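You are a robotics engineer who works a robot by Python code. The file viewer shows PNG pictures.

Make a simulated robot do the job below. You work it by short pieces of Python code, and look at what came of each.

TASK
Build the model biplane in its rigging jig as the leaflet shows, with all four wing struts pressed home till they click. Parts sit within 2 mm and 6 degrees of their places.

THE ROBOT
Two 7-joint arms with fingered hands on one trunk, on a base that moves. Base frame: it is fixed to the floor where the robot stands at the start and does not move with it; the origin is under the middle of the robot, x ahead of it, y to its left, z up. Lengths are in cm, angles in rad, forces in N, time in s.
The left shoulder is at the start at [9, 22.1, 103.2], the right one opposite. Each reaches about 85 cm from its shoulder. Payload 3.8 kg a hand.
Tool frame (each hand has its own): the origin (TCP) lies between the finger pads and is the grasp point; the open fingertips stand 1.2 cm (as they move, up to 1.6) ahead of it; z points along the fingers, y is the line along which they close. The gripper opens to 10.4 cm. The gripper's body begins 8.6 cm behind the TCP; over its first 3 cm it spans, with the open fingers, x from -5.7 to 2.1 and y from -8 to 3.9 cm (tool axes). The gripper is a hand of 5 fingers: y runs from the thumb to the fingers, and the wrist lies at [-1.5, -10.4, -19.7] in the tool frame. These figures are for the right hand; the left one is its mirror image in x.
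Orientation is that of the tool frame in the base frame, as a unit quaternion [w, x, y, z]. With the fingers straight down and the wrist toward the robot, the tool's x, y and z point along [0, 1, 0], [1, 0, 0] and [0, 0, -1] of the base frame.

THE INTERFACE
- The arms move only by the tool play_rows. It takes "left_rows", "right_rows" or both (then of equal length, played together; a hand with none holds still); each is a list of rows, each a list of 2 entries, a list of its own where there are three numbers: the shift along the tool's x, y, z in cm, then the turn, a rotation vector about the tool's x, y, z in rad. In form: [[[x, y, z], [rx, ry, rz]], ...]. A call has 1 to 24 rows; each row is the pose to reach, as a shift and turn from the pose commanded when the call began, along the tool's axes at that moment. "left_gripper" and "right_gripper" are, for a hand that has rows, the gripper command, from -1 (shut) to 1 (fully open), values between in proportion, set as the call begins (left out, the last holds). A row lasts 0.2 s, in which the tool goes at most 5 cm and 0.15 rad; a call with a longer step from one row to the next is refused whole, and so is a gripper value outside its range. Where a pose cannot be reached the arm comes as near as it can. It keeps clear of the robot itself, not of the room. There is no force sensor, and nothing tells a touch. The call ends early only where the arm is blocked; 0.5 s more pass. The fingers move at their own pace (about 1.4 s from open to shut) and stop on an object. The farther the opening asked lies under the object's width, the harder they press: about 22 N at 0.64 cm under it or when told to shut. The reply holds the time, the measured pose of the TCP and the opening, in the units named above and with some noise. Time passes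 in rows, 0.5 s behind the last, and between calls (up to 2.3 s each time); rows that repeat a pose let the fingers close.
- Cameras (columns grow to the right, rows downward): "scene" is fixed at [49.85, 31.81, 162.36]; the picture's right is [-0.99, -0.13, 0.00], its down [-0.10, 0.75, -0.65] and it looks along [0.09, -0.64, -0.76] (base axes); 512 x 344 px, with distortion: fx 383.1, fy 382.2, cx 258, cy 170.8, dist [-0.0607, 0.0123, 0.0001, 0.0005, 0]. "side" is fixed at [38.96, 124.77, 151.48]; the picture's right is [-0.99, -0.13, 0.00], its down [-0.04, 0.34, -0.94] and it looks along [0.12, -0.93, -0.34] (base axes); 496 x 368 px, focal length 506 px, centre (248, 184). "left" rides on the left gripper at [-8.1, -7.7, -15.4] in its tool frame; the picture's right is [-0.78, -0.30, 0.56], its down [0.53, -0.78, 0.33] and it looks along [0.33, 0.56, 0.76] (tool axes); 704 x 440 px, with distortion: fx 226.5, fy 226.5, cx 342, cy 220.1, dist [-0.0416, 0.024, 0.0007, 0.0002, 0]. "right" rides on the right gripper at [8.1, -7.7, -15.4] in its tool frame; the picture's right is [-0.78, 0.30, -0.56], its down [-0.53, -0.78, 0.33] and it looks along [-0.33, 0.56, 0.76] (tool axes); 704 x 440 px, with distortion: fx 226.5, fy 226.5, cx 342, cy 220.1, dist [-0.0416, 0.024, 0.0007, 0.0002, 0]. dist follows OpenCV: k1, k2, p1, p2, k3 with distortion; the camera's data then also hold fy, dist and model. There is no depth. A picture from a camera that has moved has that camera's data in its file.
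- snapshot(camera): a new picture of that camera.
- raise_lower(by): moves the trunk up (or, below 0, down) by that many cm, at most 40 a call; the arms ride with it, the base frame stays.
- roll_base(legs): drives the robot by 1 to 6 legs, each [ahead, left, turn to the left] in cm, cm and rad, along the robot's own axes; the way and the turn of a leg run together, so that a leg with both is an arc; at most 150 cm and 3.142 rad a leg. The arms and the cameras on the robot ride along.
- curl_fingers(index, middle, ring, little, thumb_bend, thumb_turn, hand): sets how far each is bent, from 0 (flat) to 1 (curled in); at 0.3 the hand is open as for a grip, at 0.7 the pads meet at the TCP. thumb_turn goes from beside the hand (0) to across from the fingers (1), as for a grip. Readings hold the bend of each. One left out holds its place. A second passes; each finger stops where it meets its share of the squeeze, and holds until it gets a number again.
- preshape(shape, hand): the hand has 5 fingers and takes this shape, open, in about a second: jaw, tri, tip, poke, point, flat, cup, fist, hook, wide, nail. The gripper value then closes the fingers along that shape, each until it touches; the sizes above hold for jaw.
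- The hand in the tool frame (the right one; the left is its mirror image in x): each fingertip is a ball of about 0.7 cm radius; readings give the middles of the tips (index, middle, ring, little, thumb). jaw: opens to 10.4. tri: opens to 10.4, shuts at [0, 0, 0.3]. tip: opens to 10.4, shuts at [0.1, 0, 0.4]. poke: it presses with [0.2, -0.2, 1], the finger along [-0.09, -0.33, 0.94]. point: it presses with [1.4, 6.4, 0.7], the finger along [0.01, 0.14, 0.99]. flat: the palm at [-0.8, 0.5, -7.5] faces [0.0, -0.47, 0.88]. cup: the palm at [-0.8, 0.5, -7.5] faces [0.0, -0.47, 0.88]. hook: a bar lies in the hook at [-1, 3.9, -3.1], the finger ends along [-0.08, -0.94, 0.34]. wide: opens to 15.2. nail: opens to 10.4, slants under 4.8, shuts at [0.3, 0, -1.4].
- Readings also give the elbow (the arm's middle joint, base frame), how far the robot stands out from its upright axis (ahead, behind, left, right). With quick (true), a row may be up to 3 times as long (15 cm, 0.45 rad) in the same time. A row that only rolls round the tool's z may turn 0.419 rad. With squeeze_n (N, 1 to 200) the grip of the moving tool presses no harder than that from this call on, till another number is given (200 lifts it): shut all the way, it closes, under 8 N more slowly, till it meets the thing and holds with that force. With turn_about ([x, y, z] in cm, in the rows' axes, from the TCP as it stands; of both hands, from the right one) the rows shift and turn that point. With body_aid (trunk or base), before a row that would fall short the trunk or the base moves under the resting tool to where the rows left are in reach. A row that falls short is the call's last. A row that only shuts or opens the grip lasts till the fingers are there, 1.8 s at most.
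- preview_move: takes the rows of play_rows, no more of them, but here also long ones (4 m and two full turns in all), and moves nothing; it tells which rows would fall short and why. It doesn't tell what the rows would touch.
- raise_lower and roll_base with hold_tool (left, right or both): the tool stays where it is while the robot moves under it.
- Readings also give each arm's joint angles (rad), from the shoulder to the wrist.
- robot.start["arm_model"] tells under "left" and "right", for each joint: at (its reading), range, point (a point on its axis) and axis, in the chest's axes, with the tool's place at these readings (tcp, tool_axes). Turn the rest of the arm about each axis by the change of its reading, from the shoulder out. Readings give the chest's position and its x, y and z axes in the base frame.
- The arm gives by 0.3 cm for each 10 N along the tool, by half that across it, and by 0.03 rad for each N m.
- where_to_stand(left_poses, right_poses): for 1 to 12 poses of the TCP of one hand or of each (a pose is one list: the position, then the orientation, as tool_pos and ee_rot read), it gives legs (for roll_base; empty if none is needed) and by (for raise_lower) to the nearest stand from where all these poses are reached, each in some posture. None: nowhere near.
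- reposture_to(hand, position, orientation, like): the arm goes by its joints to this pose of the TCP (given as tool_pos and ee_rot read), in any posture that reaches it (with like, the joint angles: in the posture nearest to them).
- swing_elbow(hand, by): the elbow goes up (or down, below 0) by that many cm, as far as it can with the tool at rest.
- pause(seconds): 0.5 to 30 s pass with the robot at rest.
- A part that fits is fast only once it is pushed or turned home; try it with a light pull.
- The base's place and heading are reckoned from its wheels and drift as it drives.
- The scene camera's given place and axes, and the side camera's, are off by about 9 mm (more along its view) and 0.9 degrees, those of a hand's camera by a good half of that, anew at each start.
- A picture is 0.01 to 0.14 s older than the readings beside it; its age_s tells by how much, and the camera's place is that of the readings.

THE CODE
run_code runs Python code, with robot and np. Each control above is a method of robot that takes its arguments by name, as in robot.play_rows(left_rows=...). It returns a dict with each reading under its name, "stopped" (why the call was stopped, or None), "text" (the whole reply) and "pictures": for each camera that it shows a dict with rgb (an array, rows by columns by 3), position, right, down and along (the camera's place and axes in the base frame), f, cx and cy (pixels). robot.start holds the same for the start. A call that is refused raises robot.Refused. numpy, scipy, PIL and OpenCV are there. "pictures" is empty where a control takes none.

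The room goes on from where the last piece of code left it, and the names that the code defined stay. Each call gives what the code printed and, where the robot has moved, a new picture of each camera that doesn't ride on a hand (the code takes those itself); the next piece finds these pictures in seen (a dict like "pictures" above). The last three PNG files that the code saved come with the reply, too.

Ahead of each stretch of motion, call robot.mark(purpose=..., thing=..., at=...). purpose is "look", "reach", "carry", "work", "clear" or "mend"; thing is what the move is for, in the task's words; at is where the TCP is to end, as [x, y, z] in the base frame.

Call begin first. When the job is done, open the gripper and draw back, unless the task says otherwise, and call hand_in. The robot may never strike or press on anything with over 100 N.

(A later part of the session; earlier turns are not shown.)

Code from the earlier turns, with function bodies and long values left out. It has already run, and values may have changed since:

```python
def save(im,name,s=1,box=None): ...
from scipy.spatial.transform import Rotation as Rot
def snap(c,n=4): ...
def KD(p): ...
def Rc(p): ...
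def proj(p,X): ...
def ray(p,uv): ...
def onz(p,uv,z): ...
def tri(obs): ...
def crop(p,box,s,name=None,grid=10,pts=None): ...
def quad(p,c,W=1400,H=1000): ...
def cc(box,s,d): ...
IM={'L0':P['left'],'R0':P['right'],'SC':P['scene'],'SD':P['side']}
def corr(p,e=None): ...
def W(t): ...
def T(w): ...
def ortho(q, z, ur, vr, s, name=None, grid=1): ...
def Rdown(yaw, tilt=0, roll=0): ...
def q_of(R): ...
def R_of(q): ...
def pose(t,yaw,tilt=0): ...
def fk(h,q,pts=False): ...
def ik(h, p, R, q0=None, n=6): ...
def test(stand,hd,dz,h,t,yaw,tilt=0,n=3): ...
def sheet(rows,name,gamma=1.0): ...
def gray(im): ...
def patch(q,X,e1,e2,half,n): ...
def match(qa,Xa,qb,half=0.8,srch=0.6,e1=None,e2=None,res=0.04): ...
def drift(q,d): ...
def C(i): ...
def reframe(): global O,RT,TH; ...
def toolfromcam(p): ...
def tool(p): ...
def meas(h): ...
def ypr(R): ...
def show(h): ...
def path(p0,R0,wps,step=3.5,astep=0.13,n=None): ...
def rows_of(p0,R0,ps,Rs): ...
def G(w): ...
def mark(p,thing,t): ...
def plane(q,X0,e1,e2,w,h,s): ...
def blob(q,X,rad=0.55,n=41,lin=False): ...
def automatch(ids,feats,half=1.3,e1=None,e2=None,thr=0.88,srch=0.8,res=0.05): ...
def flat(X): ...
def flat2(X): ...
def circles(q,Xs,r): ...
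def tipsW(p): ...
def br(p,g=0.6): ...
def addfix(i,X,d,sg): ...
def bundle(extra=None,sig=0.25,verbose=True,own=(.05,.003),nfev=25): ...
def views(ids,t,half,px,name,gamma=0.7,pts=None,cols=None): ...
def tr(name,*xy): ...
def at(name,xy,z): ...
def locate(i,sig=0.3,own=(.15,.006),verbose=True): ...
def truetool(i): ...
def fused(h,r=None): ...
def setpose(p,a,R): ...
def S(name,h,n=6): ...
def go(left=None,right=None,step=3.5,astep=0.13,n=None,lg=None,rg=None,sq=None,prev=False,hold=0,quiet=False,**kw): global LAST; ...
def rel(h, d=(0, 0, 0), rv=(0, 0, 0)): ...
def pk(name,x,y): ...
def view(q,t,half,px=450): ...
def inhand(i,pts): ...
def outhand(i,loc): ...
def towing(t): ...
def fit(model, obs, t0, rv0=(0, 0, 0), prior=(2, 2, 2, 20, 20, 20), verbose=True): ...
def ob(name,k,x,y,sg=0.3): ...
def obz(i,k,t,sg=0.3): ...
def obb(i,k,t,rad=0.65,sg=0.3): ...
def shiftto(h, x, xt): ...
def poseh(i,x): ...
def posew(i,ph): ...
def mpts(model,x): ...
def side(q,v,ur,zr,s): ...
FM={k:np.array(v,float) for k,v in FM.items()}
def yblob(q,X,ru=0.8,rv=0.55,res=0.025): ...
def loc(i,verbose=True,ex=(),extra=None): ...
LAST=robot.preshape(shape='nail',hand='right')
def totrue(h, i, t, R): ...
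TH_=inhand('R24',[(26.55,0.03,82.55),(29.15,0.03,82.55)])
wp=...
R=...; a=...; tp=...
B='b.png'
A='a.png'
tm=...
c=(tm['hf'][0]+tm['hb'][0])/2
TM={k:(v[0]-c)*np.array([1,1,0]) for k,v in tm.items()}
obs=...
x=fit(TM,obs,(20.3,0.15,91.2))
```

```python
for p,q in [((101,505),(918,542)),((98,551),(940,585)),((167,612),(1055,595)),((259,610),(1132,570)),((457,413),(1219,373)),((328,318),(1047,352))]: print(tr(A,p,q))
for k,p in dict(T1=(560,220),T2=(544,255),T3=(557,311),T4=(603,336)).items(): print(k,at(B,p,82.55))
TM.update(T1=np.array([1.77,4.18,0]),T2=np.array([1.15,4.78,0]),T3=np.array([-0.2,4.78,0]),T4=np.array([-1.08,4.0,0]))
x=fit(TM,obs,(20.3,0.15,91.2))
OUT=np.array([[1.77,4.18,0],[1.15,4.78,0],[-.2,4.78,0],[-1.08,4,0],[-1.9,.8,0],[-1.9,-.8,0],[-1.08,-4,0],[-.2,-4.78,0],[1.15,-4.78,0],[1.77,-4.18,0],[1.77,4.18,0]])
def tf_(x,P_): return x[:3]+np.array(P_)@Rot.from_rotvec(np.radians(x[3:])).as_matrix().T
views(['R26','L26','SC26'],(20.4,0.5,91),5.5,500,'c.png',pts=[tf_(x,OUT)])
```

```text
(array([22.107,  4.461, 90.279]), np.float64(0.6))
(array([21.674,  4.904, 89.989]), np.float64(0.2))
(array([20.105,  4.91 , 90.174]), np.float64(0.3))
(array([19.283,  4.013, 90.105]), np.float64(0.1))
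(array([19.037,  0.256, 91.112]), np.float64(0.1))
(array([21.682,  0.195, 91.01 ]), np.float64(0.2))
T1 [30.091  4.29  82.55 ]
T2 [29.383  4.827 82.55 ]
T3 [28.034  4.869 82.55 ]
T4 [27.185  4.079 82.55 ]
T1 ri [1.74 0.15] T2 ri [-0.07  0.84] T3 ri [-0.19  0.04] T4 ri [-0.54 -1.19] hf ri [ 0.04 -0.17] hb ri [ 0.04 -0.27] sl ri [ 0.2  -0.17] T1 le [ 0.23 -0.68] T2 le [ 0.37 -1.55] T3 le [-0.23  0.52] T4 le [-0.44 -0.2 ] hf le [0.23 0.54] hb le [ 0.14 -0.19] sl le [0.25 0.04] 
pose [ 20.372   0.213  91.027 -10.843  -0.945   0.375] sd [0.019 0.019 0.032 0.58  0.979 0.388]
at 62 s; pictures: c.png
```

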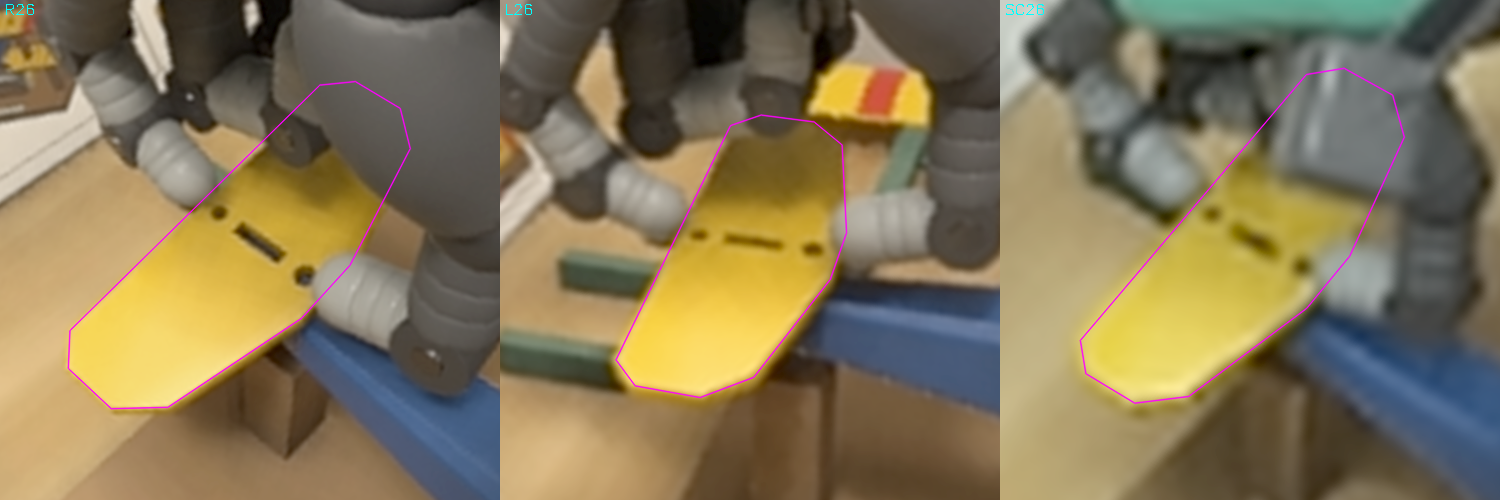

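```python
XF=np.array([5.27,0.02,90.45,0,0,0.15])
PH=poseh('R26',x)
wp=[shiftto('right',x,(20.475,0.065,90.85,0,0,0.1))]
if go(right=wp,n=4,prev=True):
    go(right=wp,n=4)
    S('L27','left');S('R27','right');S('SC27','scene');loc('L27');loc('R27')
    x=posew('R27',PH); print(x)
    views(['R27','L27'],(20.4,0.5,90.8),5.2,750,'a.png',pts=[tf_(x,OUT)]+[[v] for v in mpts(TM,x).values()])
    views(['L27','SC27'],(7,0,90.5),5,500,'b.png',pts=[[v] for v in mpts(FM,XF).values()])
```

```text
4 every row is in reach
right T [20.467  0.054 89.956] ypr [-0.06  1.21 10.6 ] err [ 0.05  -0.014  0.031] [-0.21  0.02  0.16] w 3.08 q [ 1.75  0.47 -1.27  1.62  1.   -1.4   1.17]
L27 n 17 rms 0.16 {} own [-0.043  0.056 -0.017  0.     0.001  0.   ] tool [21.063 18.91  91.196] [-90.29    0.32    0.085] minus given [0.074 0.042 0.027]
    ['w1', 'w2', 'w4']
R27 n 13 rms 0.04 {} own [-0.042 -0.06  -0.001 -0.001  0.001  0.   ] tool [20.512  0.147 89.961] [ 0.004  1.185 10.673] minus given [0.046 0.093 0.005]
    []
[20.636  0.071 90.864 -0.234  0.234  0.185]
at 63 s; pictures: scene, side, a.png, b.png
```

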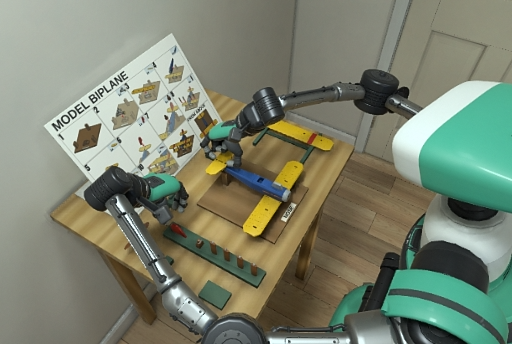

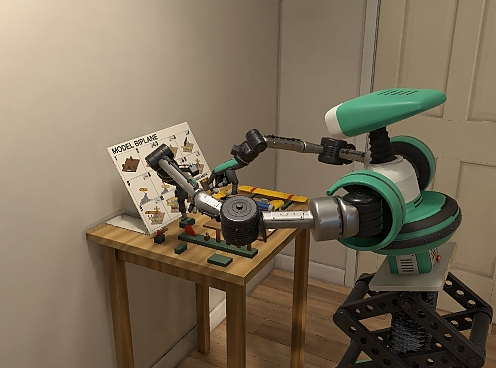

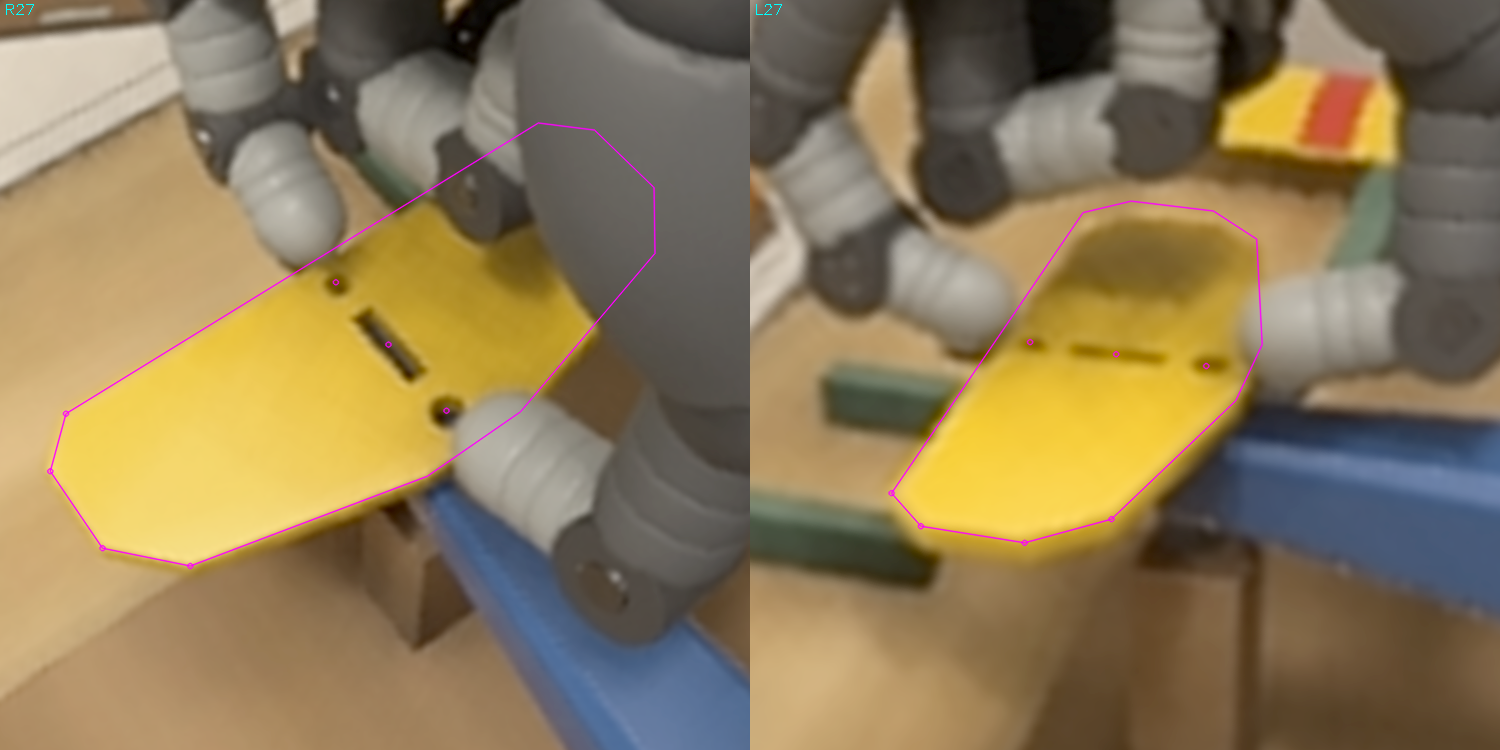

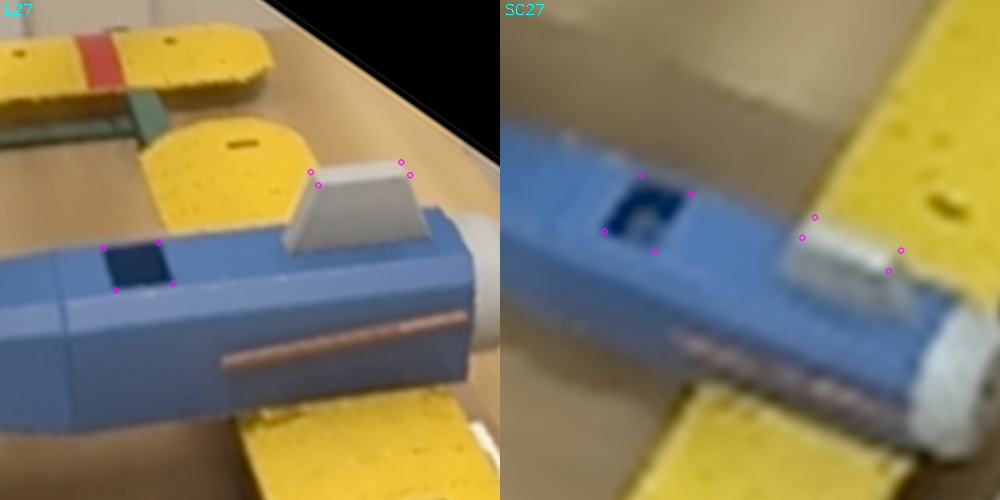

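```python
print(tr(A,(447,411),(1209,366)),tr(A,(337,284),(1034,345)),tr(A,(389,346),(1118,355)))
go(right=[rel('right',(-0.13,0,-0.15),(-1.2,0,0))],n=2)
S('L28','left');S('R28','right');loc('L28',0);loc('R28')
x=posew('R28',PH); print(x)
views(['R28','L28'],(20.4,0.1,90.6),2.6,700,'a.png',pts=[[v] for v in mpts(TM,x).values()])
```

```text
(array([19.323,  0.067, 90.883]), np.float64(0.2)) (array([21.884,  0.073, 90.827]), np.float64(0.2)) (array([20.624,  0.09 , 90.862]), np.float64(0.0))
right T [20.39   0.083 89.789] ypr [-0.08  0.89  9.47] err [0.103 0.015 0.015] [-0.14 -0.28  0.16] w 3.08 q [ 1.76  0.46 -1.28  1.62  0.99 -1.41  1.17]
R28 n 13 rms 0.06 {} own [-0.062 -0.087  0.003 -0.001  0.002  0.   ] tool [20.454  0.222 89.787] [0.01  0.879 9.589] minus given [ 0.064  0.139 -0.002]
    []
[20.573  0.163 90.693 -1.319 -0.071  0.206]
at 64 s; pictures: scene, side, a.png
```

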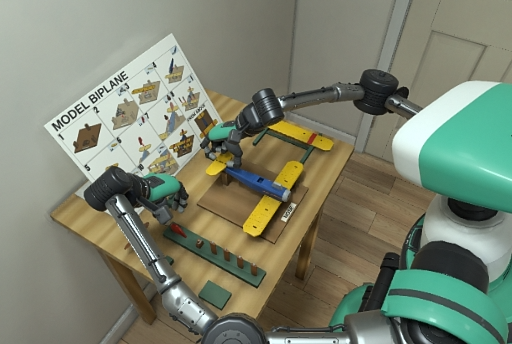

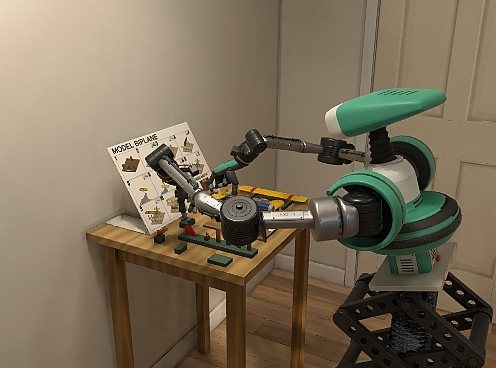

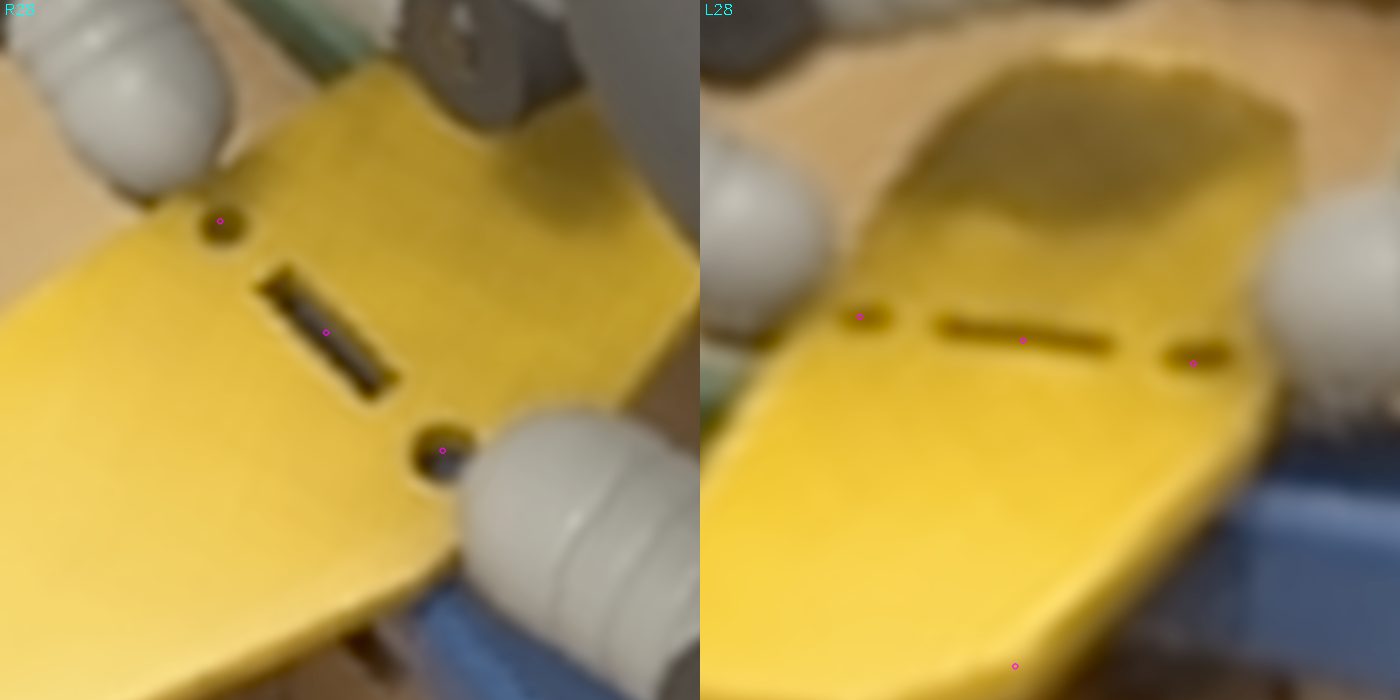

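```python
print(tr(A,(443,453),(1198,356)),tr(A,(222,226),(863,319)),tr(A,(328,334),(1025,336)))
# shift of near, still features between pictures as a check of the camera poses
for a_,b_ in [('R22','R28'),('R26','R28'),('R27','R28')]:
    for t in [(22.45,9.43,82.82),(26.1,8.45,82.3),(18.9,0.9,82.83),(14,0.9,90.3)]:
        uv,sc=match(C(a_),W(t),C(b_),0.7,0.4,res=0.025)
        if uv is not None and sc>0.8: print(a_,t,(T(onz(C(b_),uv,t[2]))[0]-t),round(sc,2))
for t in [(9.28,0,90.45),(4.78,5,87.47)]:
    uv,sc=match(C('L22'),W(t),C('L28'),1.0,0.4,res=0.025); print('L',(T(onz(C('L28'),uv,t[2]))[0]-t),round(sc,2))
```

```text
(array([19.241,  0.2  , 90.787]), np.float64(0.1)) (array([21.827,  0.184, 90.685]), np.float64(0.1)) (array([20.559,  0.187, 90.738]), np.float64(0.1))
R22 (22.45, 9.43, 82.82) [-0.062  0.004  0.   ] 0.92
R22 (26.1, 8.45, 82.3) [-0.018  0.028  0.   ] 0.88
R22 (18.9, 0.9, 82.83) [ 0.08  -0.017  0.   ] 0.9
R26 (22.45, 9.43, 82.82) [-0.032 -0.007  0.   ] 0.95
R26 (26.1, 8.45, 82.3) [ 0.004 -0.017  0.   ] 0.99
R26 (18.9, 0.9, 82.83) [0.014 0.04  0.   ] 0.98
R27 (22.45, 9.43, 82.82) [-0.03   0.021  0.   ] 0.96
R27 (26.1, 8.45, 82.3) [-0.     0.001  0.   ] 1.0
R27 (18.9, 0.9, 82.83) [0.009 0.008 0.   ] 0.99
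R27 (14, 0.9, 90.3) [0.159 0.103 0.   ] 0.99
L [-0.004  0.011  0.   ] 0.99
L [-0.01  -0.002  0.   ] 0.99
at 64 s; pictures: none, as the robot has not moved
```

```python
go(right=[rel('right',(-0.06,-0.12,-0.04))],n=1)
S('L29','left');S('R29','right');loc('L29',0);loc('R29')
x=posew('R29',PH); print(x)
def holes(ids,m,keys,rad=0.4):
    out={}
    for k in keys:
        o=[(C(i),blob(C(i),W(m[k]),rad)) for i in ids]
        if all(a[1] is not None for a in o): X,res=tri(o); out[k]=T(X); print(k,T(X),np.abs(res).max())
    return out
views(['R29','L29'],(20.4,0.1,90.6),2.6,700,'a.png',pts=[[(19.19,0.08,90.7)],[(21.77,0.055,90.7)]])
```

```text
right T [20.294  0.031 89.76 ] ypr [-0.15  0.85  9.52] err [0.068 0.083 0.026] [-0.09 -0.32  0.09] w 3.08 q [ 1.76  0.47 -1.28  1.63  0.98 -1.41  1.17]
R29 n 13 rms 0.06 {} own [-0.043 -0.05   0.002 -0.001  0.001  0.001] tool [20.331  0.107 89.759] [-0.07   0.85   9.539] minus given [ 0.036  0.076 -0.001]
    []
[20.449  0.049 90.665 -1.369 -0.099  0.128]
at 64 s; pictures: scene, side, a.png
```

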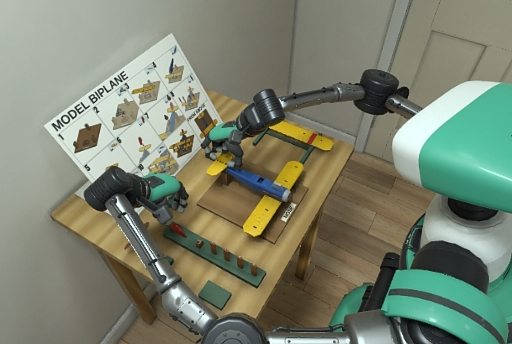

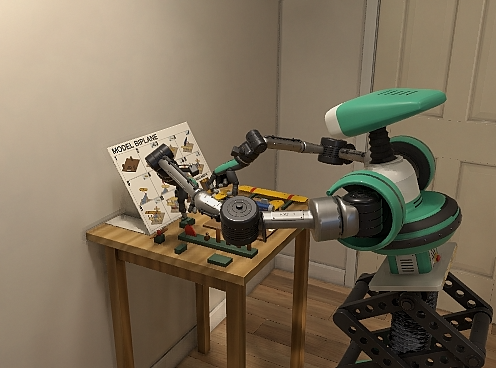

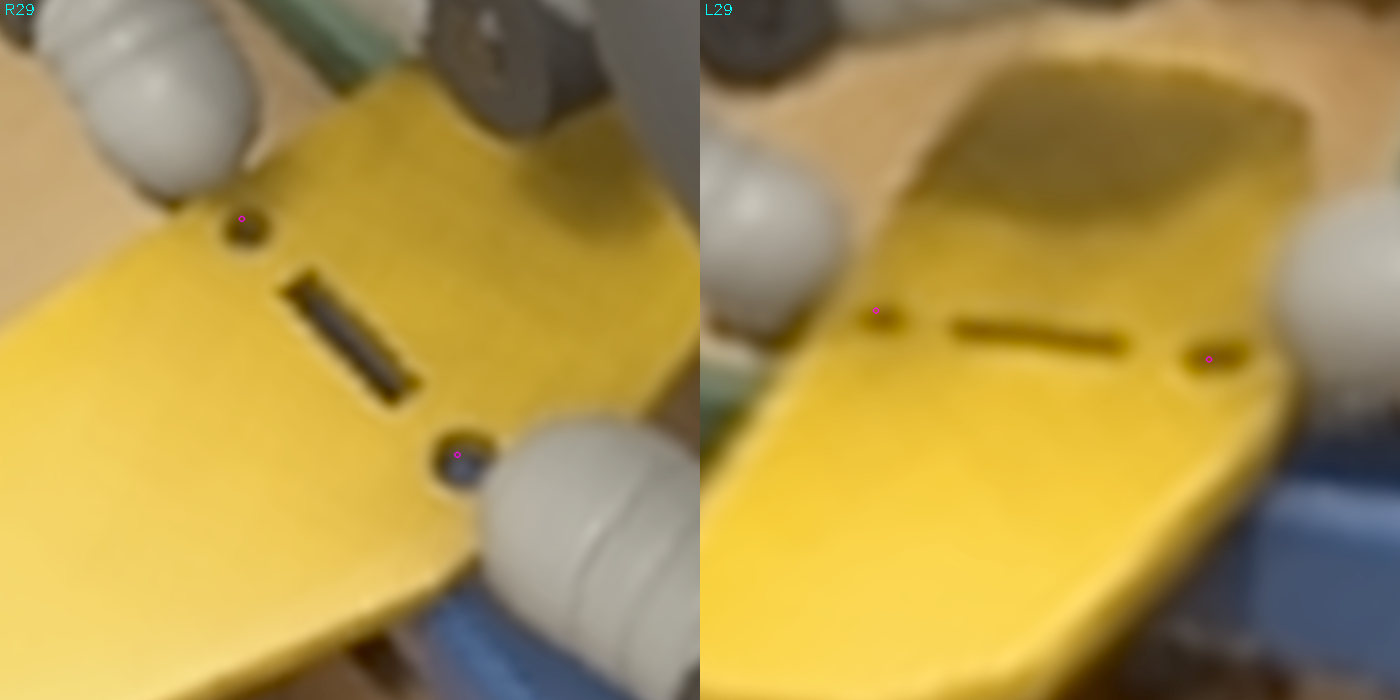

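```python
go(right=[rel('right',(0.025,0,-0.33))],n=2)
print(LAST['right_fingertips'])
S('L30','left');S('R30','right');loc('L30',0);loc('R30')
x=posew('R30',PH); print(x)
views(['R30','L30'],(20.4,0.1,90.4),2.6,700,'a.png',pts=[[(19.19,0.08,90.39)],[(21.77,0.055,90.39)]])
```

```text
right T [20.276 -0.013 89.603] ypr [-0.13  0.8   9.51] err [0.024 0.038 0.199] [-0.1  -0.38  0.11] w 3.08 q [ 1.75  0.47 -1.28  1.63  0.98 -1.4   1.17]
[[0.24, 2.19, -1.16], [-0.86, -0.17, -5.69], [-2.49, -0.59, -6.39], [-3.74, -0.57, -6.94], [0.19, -2.49, -1.46]]
R30 n 14 rms 0.07 {} own [-0.038 -0.047  0.043 -0.     0.001  0.001] tool [20.324  0.054 89.563] [-0.059  0.829  9.556] minus given [ 0.048  0.068 -0.04 ]
    []
[20.442 -0.004 90.469 -1.352 -0.12   0.138]
at 65 s; pictures: scene, side, a.png
```

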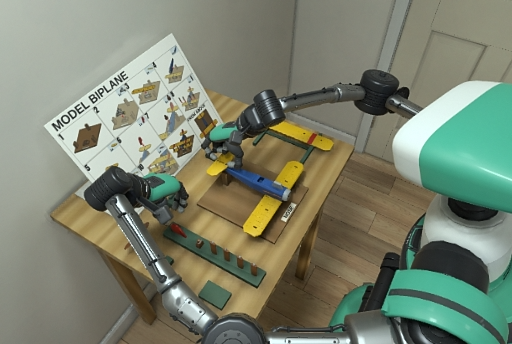

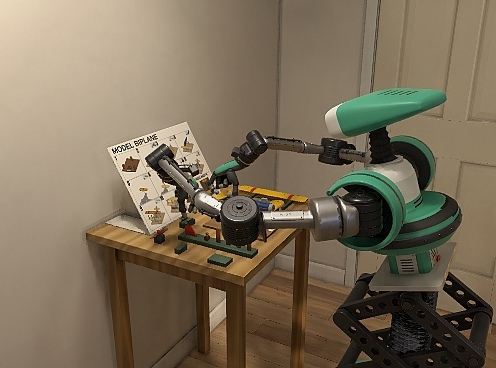

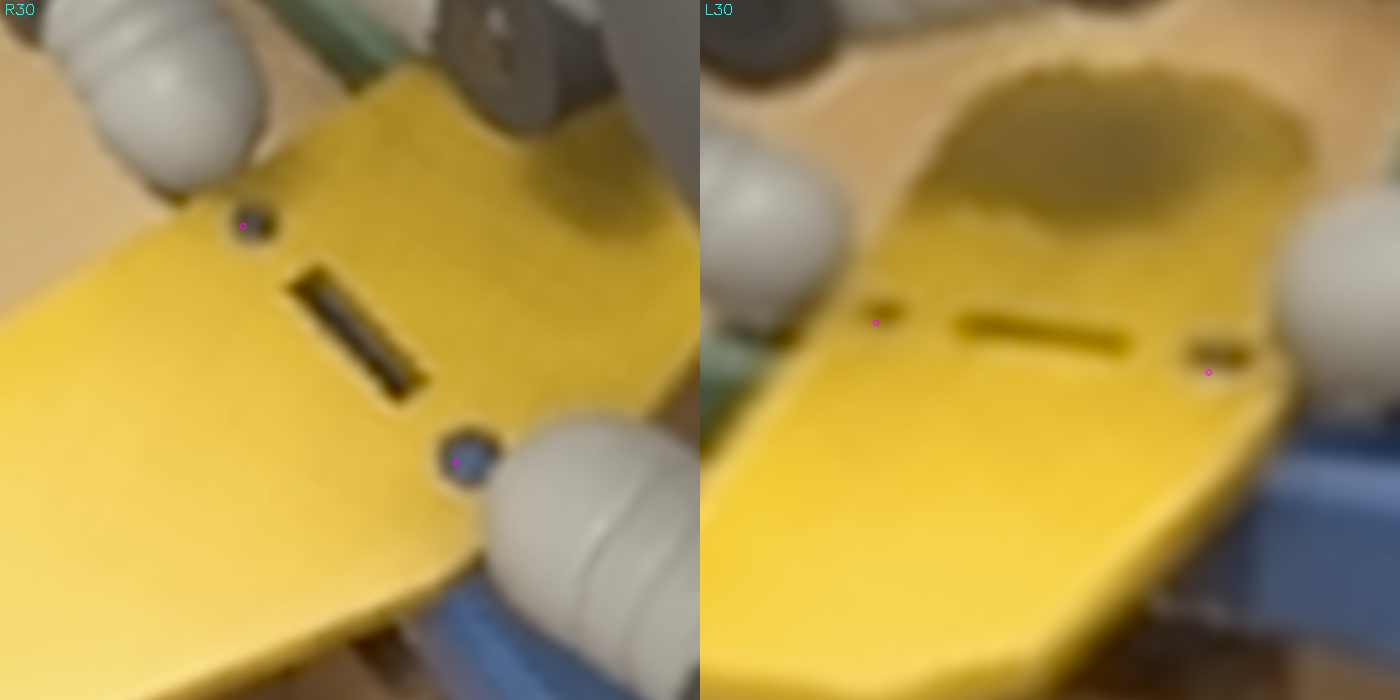

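```python
mark('clear','tailplane',(20.3,0,89.6))
go(right=[rel('right',(0,0.02,0.03))],n=1,rg=G(4.3))
print(LAST['right_fingertips'])
S('L31','left');S('R31','right');loc('L31',0);loc('R31')
x=np.array([20.48,0.065,90.39,0,0,0.1])
views(['R31','L31'],(20.4,0.1,90.4),5,750,'a.png',pts=[[(19.19,0.08,90.39)],[(21.77,0.055,90.39)],tf_(x,OUT-[0,0,0.15])])
```

```text
right T [20.239 -0.093 89.4  ] ypr [-0.1   0.92  9.53] err [-0.013 -0.062 -0.034] [-0.08 -0.26  0.14] w 4.31 q [ 1.75  0.47 -1.28  1.63  0.98 -1.4   1.17]
[[0.02, 2.88, -1.36], [-0.86, -0.35, -4.86], [-2.46, -0.62, -5.94], [-3.56, -0.8, -6.41], [0.1, -2.98, -1.52]]
R31 n 14 rms 0.08 {} own [-0.066 -0.111 -0.023 -0.002  0.001  0.001] tool [20.324  0.044 89.442] [0.004 0.849 9.562] minus given [0.085 0.138 0.042]
    []
at 67 s; pictures: scene, side, a.png
```

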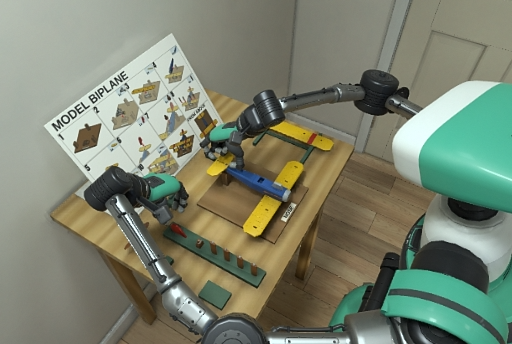

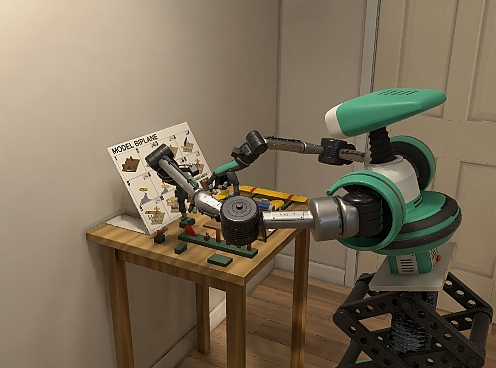

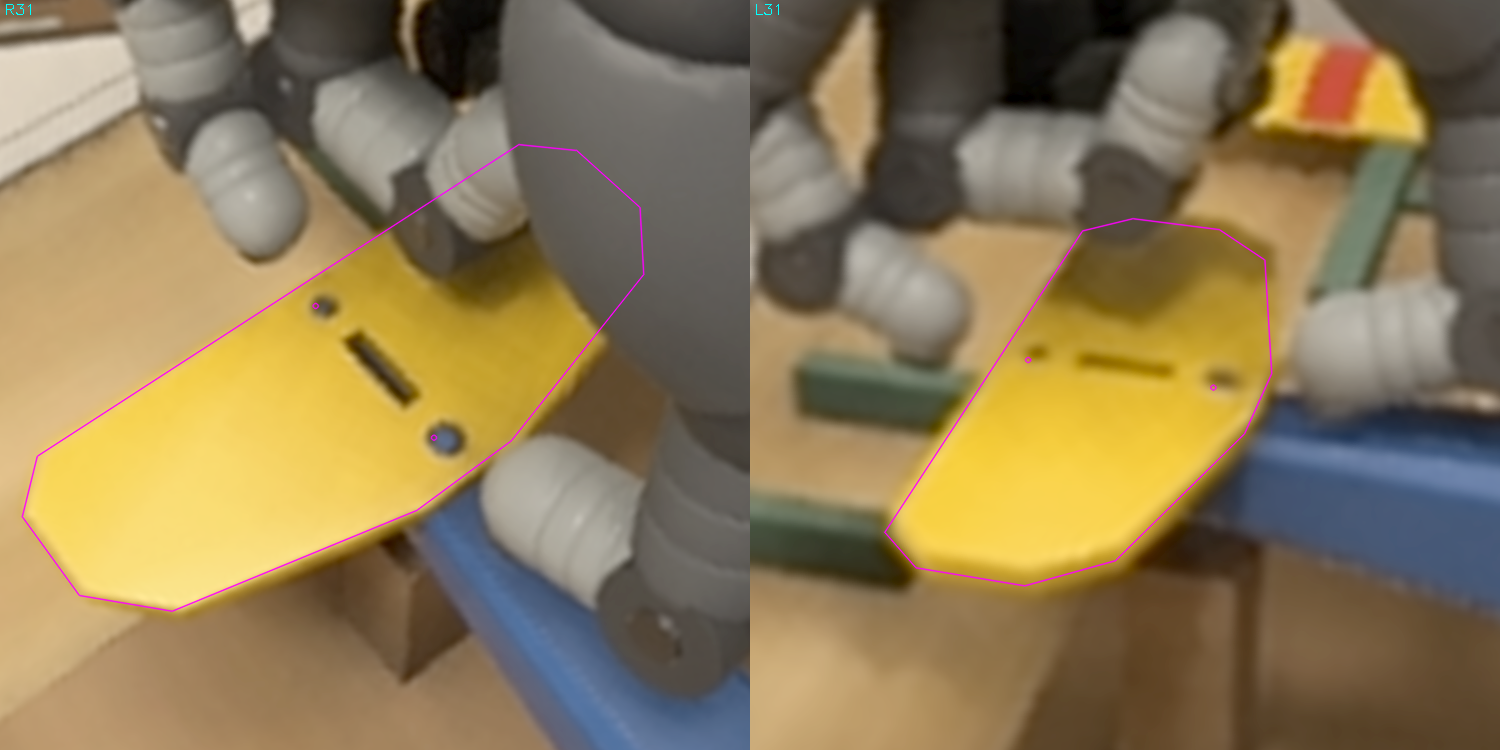

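```python
views(['L31','R11','R16','L2','L3','R0'],(20.8,19,85),3.2,500,'a.png',cols=3)
views(['L31','R11','L15','R16','L2','R0'],(14.3,19,84.7),1.8,500,'b.png',cols=3)
sheet([[side(C('R11'),18.8,(2,24),(82.5,89.5),64)],[side(C('R16'),18.8,(2,24),(82.5,89.5),64)]],'c.png',0.7)
```

```text
at 67 s; pictures: a.png, b.png, c.png
```

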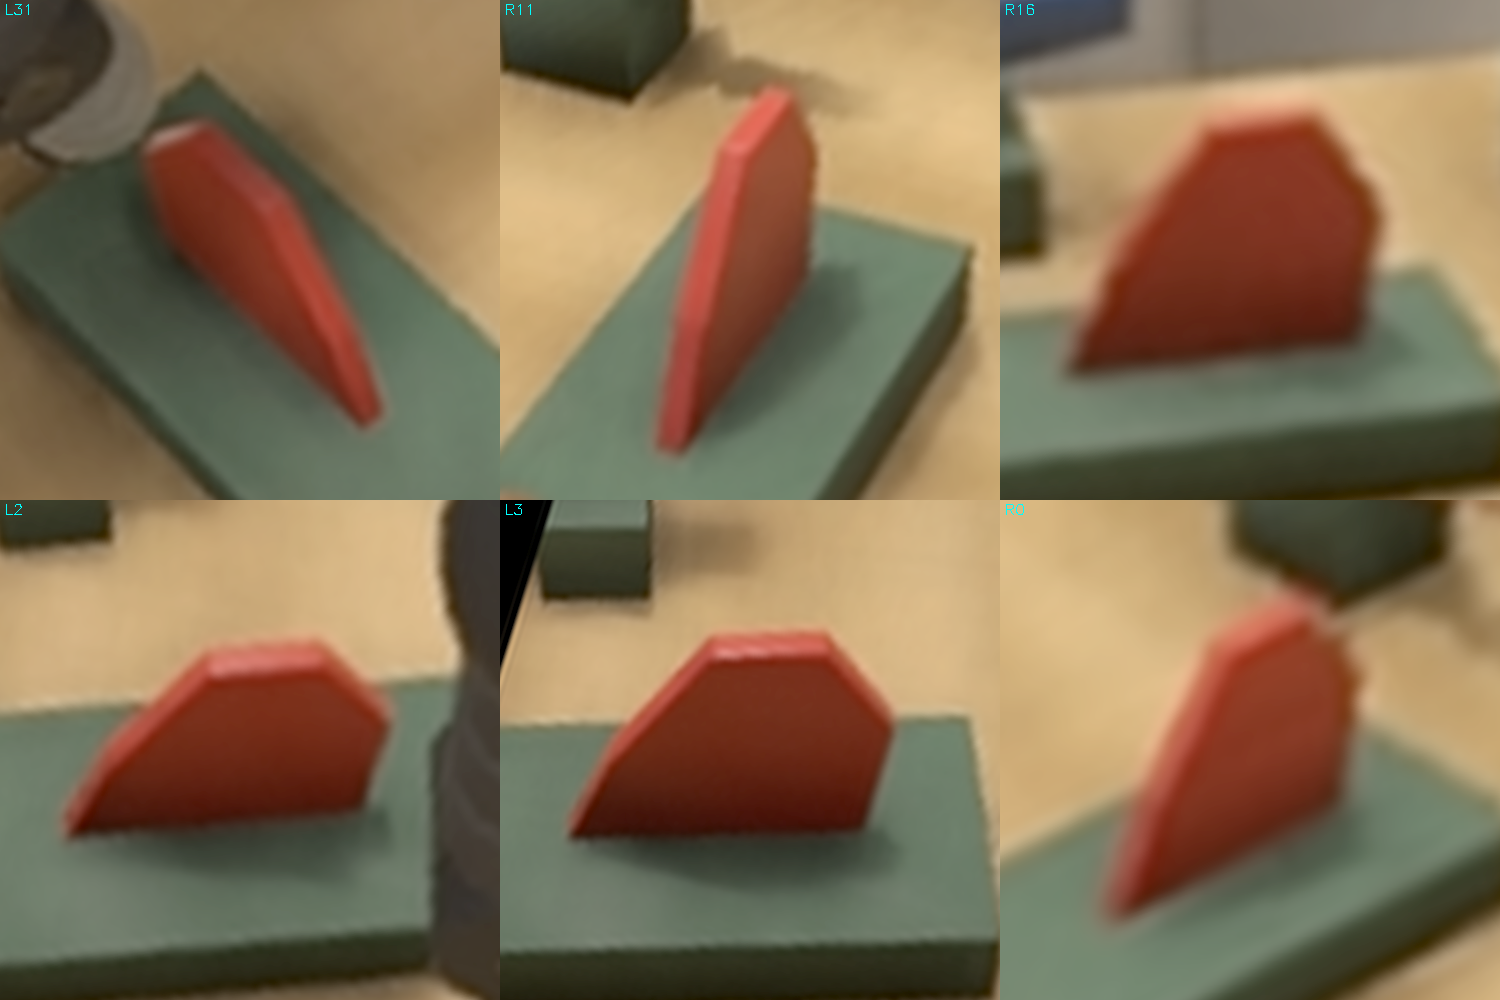

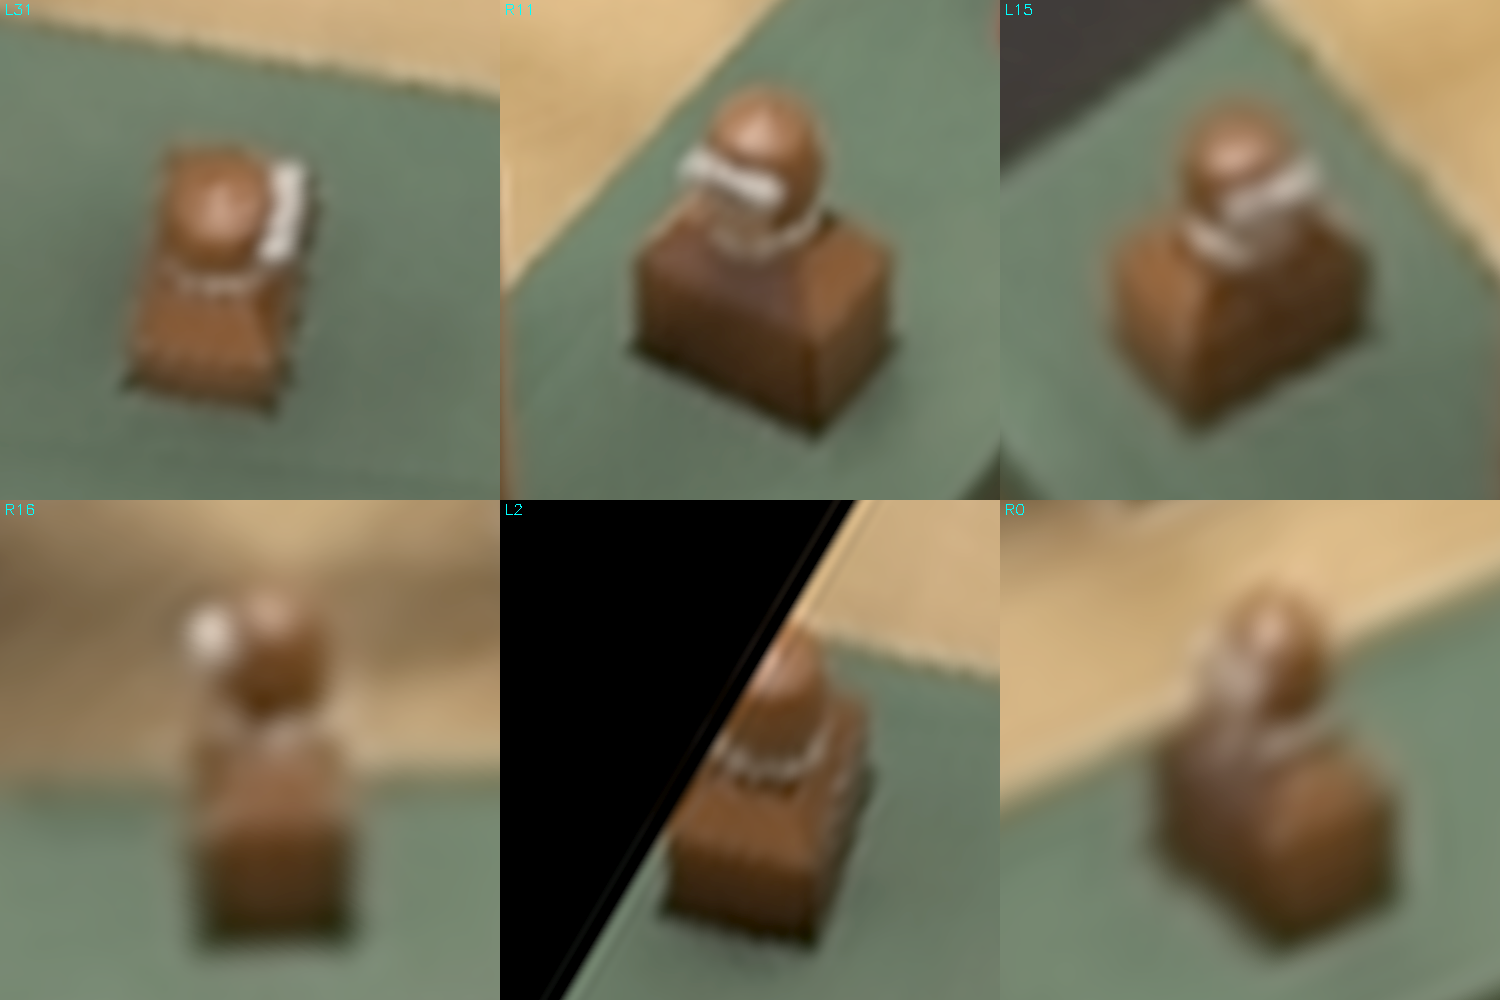

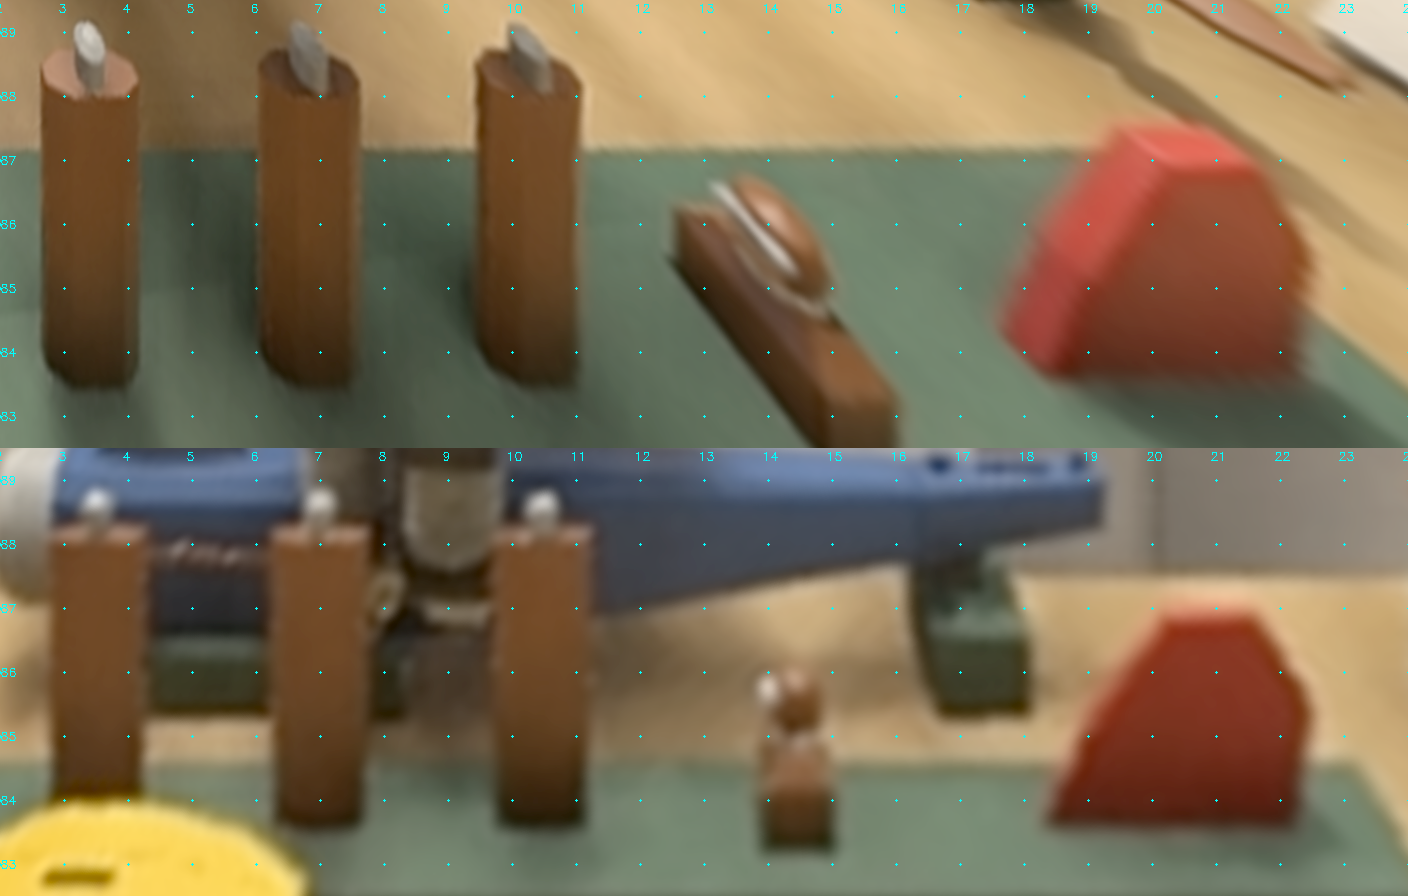

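```python
A='a.png'
fn=dict(bfR=tr(A,(683,458),(1069,379),(69,838),(569,838),(1119,921),(384,414)),brR=tr(A,(812,270),(1359,345),(364,810),(864,830),(1343,805)),tfR=tr(A,(746,158),(1208,133),(211,676),(712,660),(1233,660),(290,195)),trR=tr(A,(794,97),(1316,119),(324,668),(828,655),(1307,614),(212,120)),bfL=tr(A,(365,430),(656,451)),tfL=tr(A,(266,212),(721,150)),xR=tr(A,(817,160),(1387,218),(391,725),(895,727)))
for k,v in fn.items(): print(k,v)
B='b.png'
pl=dict(head=tr(B,(217,205),(766,150),(1240,160),(272,660),(1272,650)),gL=tr(B,(274,255),(690,163),(1232,207)),gR=tr(B,(290,170),(775,192),(1312,180)),FR=tr(B,(816,442),(1376,337),(197,952),(660,915),(1285,955)),FL=tr(B,(277,412),(628,348),(1196,440)),RR=tr(B,(900,345),(358,950),(818,952),(1403,905)))
for k,v in pl.items(): print(k,v)
mark('reach','fin',(20.85,19.02,85.55))
Lw=[totrue('left','L31',t,Rdown(-90)) for t in [(20.85,19.02,88.5),(20.85,19.02,85.55)]]
Rw=[rel('right',(0,0,3)),((20,-6,94.5),Rdown(35)),((19,-14,90),Rdown(90))]
if go(left=Lw,right=Rw,prev=True):
    go(left=Lw,right=Rw,lg=G(2.2))
    S('L32','left');S('R32','right');loc('L32');loc('R32')
    a,R=truetool('L32'); tp=T(a+IM['L32']['tips']@R.T); print(tp[[0,1,4]])
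    views(['L32','R32'],(20.8,19,85.2),4,600,'a.png',pts=[[t] for t in tp[[0,1,4]]]+[[v[0]] for v in fn.values()])
    views(['R32','L32'],(20.4,0,90.3),3,600,'b.png',pts=[[(19.19,0.08,90.39)],[(21.77,0.055,90.39)]])
```

```text
bfR (array([18.381, 18.832, 83.536]), np.float64(0.5))
brR (array([22.286, 18.801, 83.594]), np.float64(0.5))
tfR (array([20.3  , 18.807, 86.802]), np.float64(0.7))
trR (array([21.675, 18.809, 86.847]), np.float64(0.8))
bfL (array([18.388, 19.175, 83.477]), np.float64(0.2))
tfL (array([20.348, 19.16 , 86.832]), np.float64(0.3))
xR (array([22.609, 18.926, 85.324]), np.float64(1.0))
head (array([14.499, 18.978, 85.493]), np.float64(0.5))
gL (array([14.061, 19.316, 85.634]), np.float64(0.4))
gR (array([14.064, 18.667, 85.597]), np.float64(0.4))
FR (array([13.874, 18.151, 83.541]), np.float64(0.6))
FL (array([13.904, 19.814, 83.508]), np.float64(0.4))
RR (array([15.038, 18.167, 83.495]), np.float64(0.5))
16 every row is in reach
left T [20.71  19.111 85.423] ypr [-90.08  -0.03  -0.14] err [-0.034 -0.022  0.048] [ 0.27  0.03 -0.38] w 2.31 q [ 1.64  0.67 -1.1   1.12  1.86 -1.53 -1.14]
right T [ 18.874 -14.038  89.937] ypr [90.    0.05 -0.39] err [-0.126 -0.038 -0.063] [-0.05 -0.39  0.  ] w 4.31 q [ 1.66  0.64 -1.03  1.24  1.82 -1.56 -0.98]
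L32 n 16 rms 0.13 {} own [-0.15   0.079  0.062  0.001  0.002 -0.001] tool [20.929 19.098 85.451] [-90.036  -0.037  -0.012] minus given [ 0.22  -0.013  0.028]
    ['w1', 'w2']
R32 n 18 rms 0.15 {} own [-0.005  0.072  0.066  0.001 -0.     0.001] tool [ 18.943 -14.065  89.864] [90.025  0.085 -0.445] minus given [ 0.069 -0.027 -0.074]
    ['u2', 'w1', 'w3', 'w4']
[[20.218 17.338 85.073]
 [21.868 17.357 85.052]
 [20.92  20.948 85.05 ]]
at 70 s; pictures: scene, side, a.png, b.png
```

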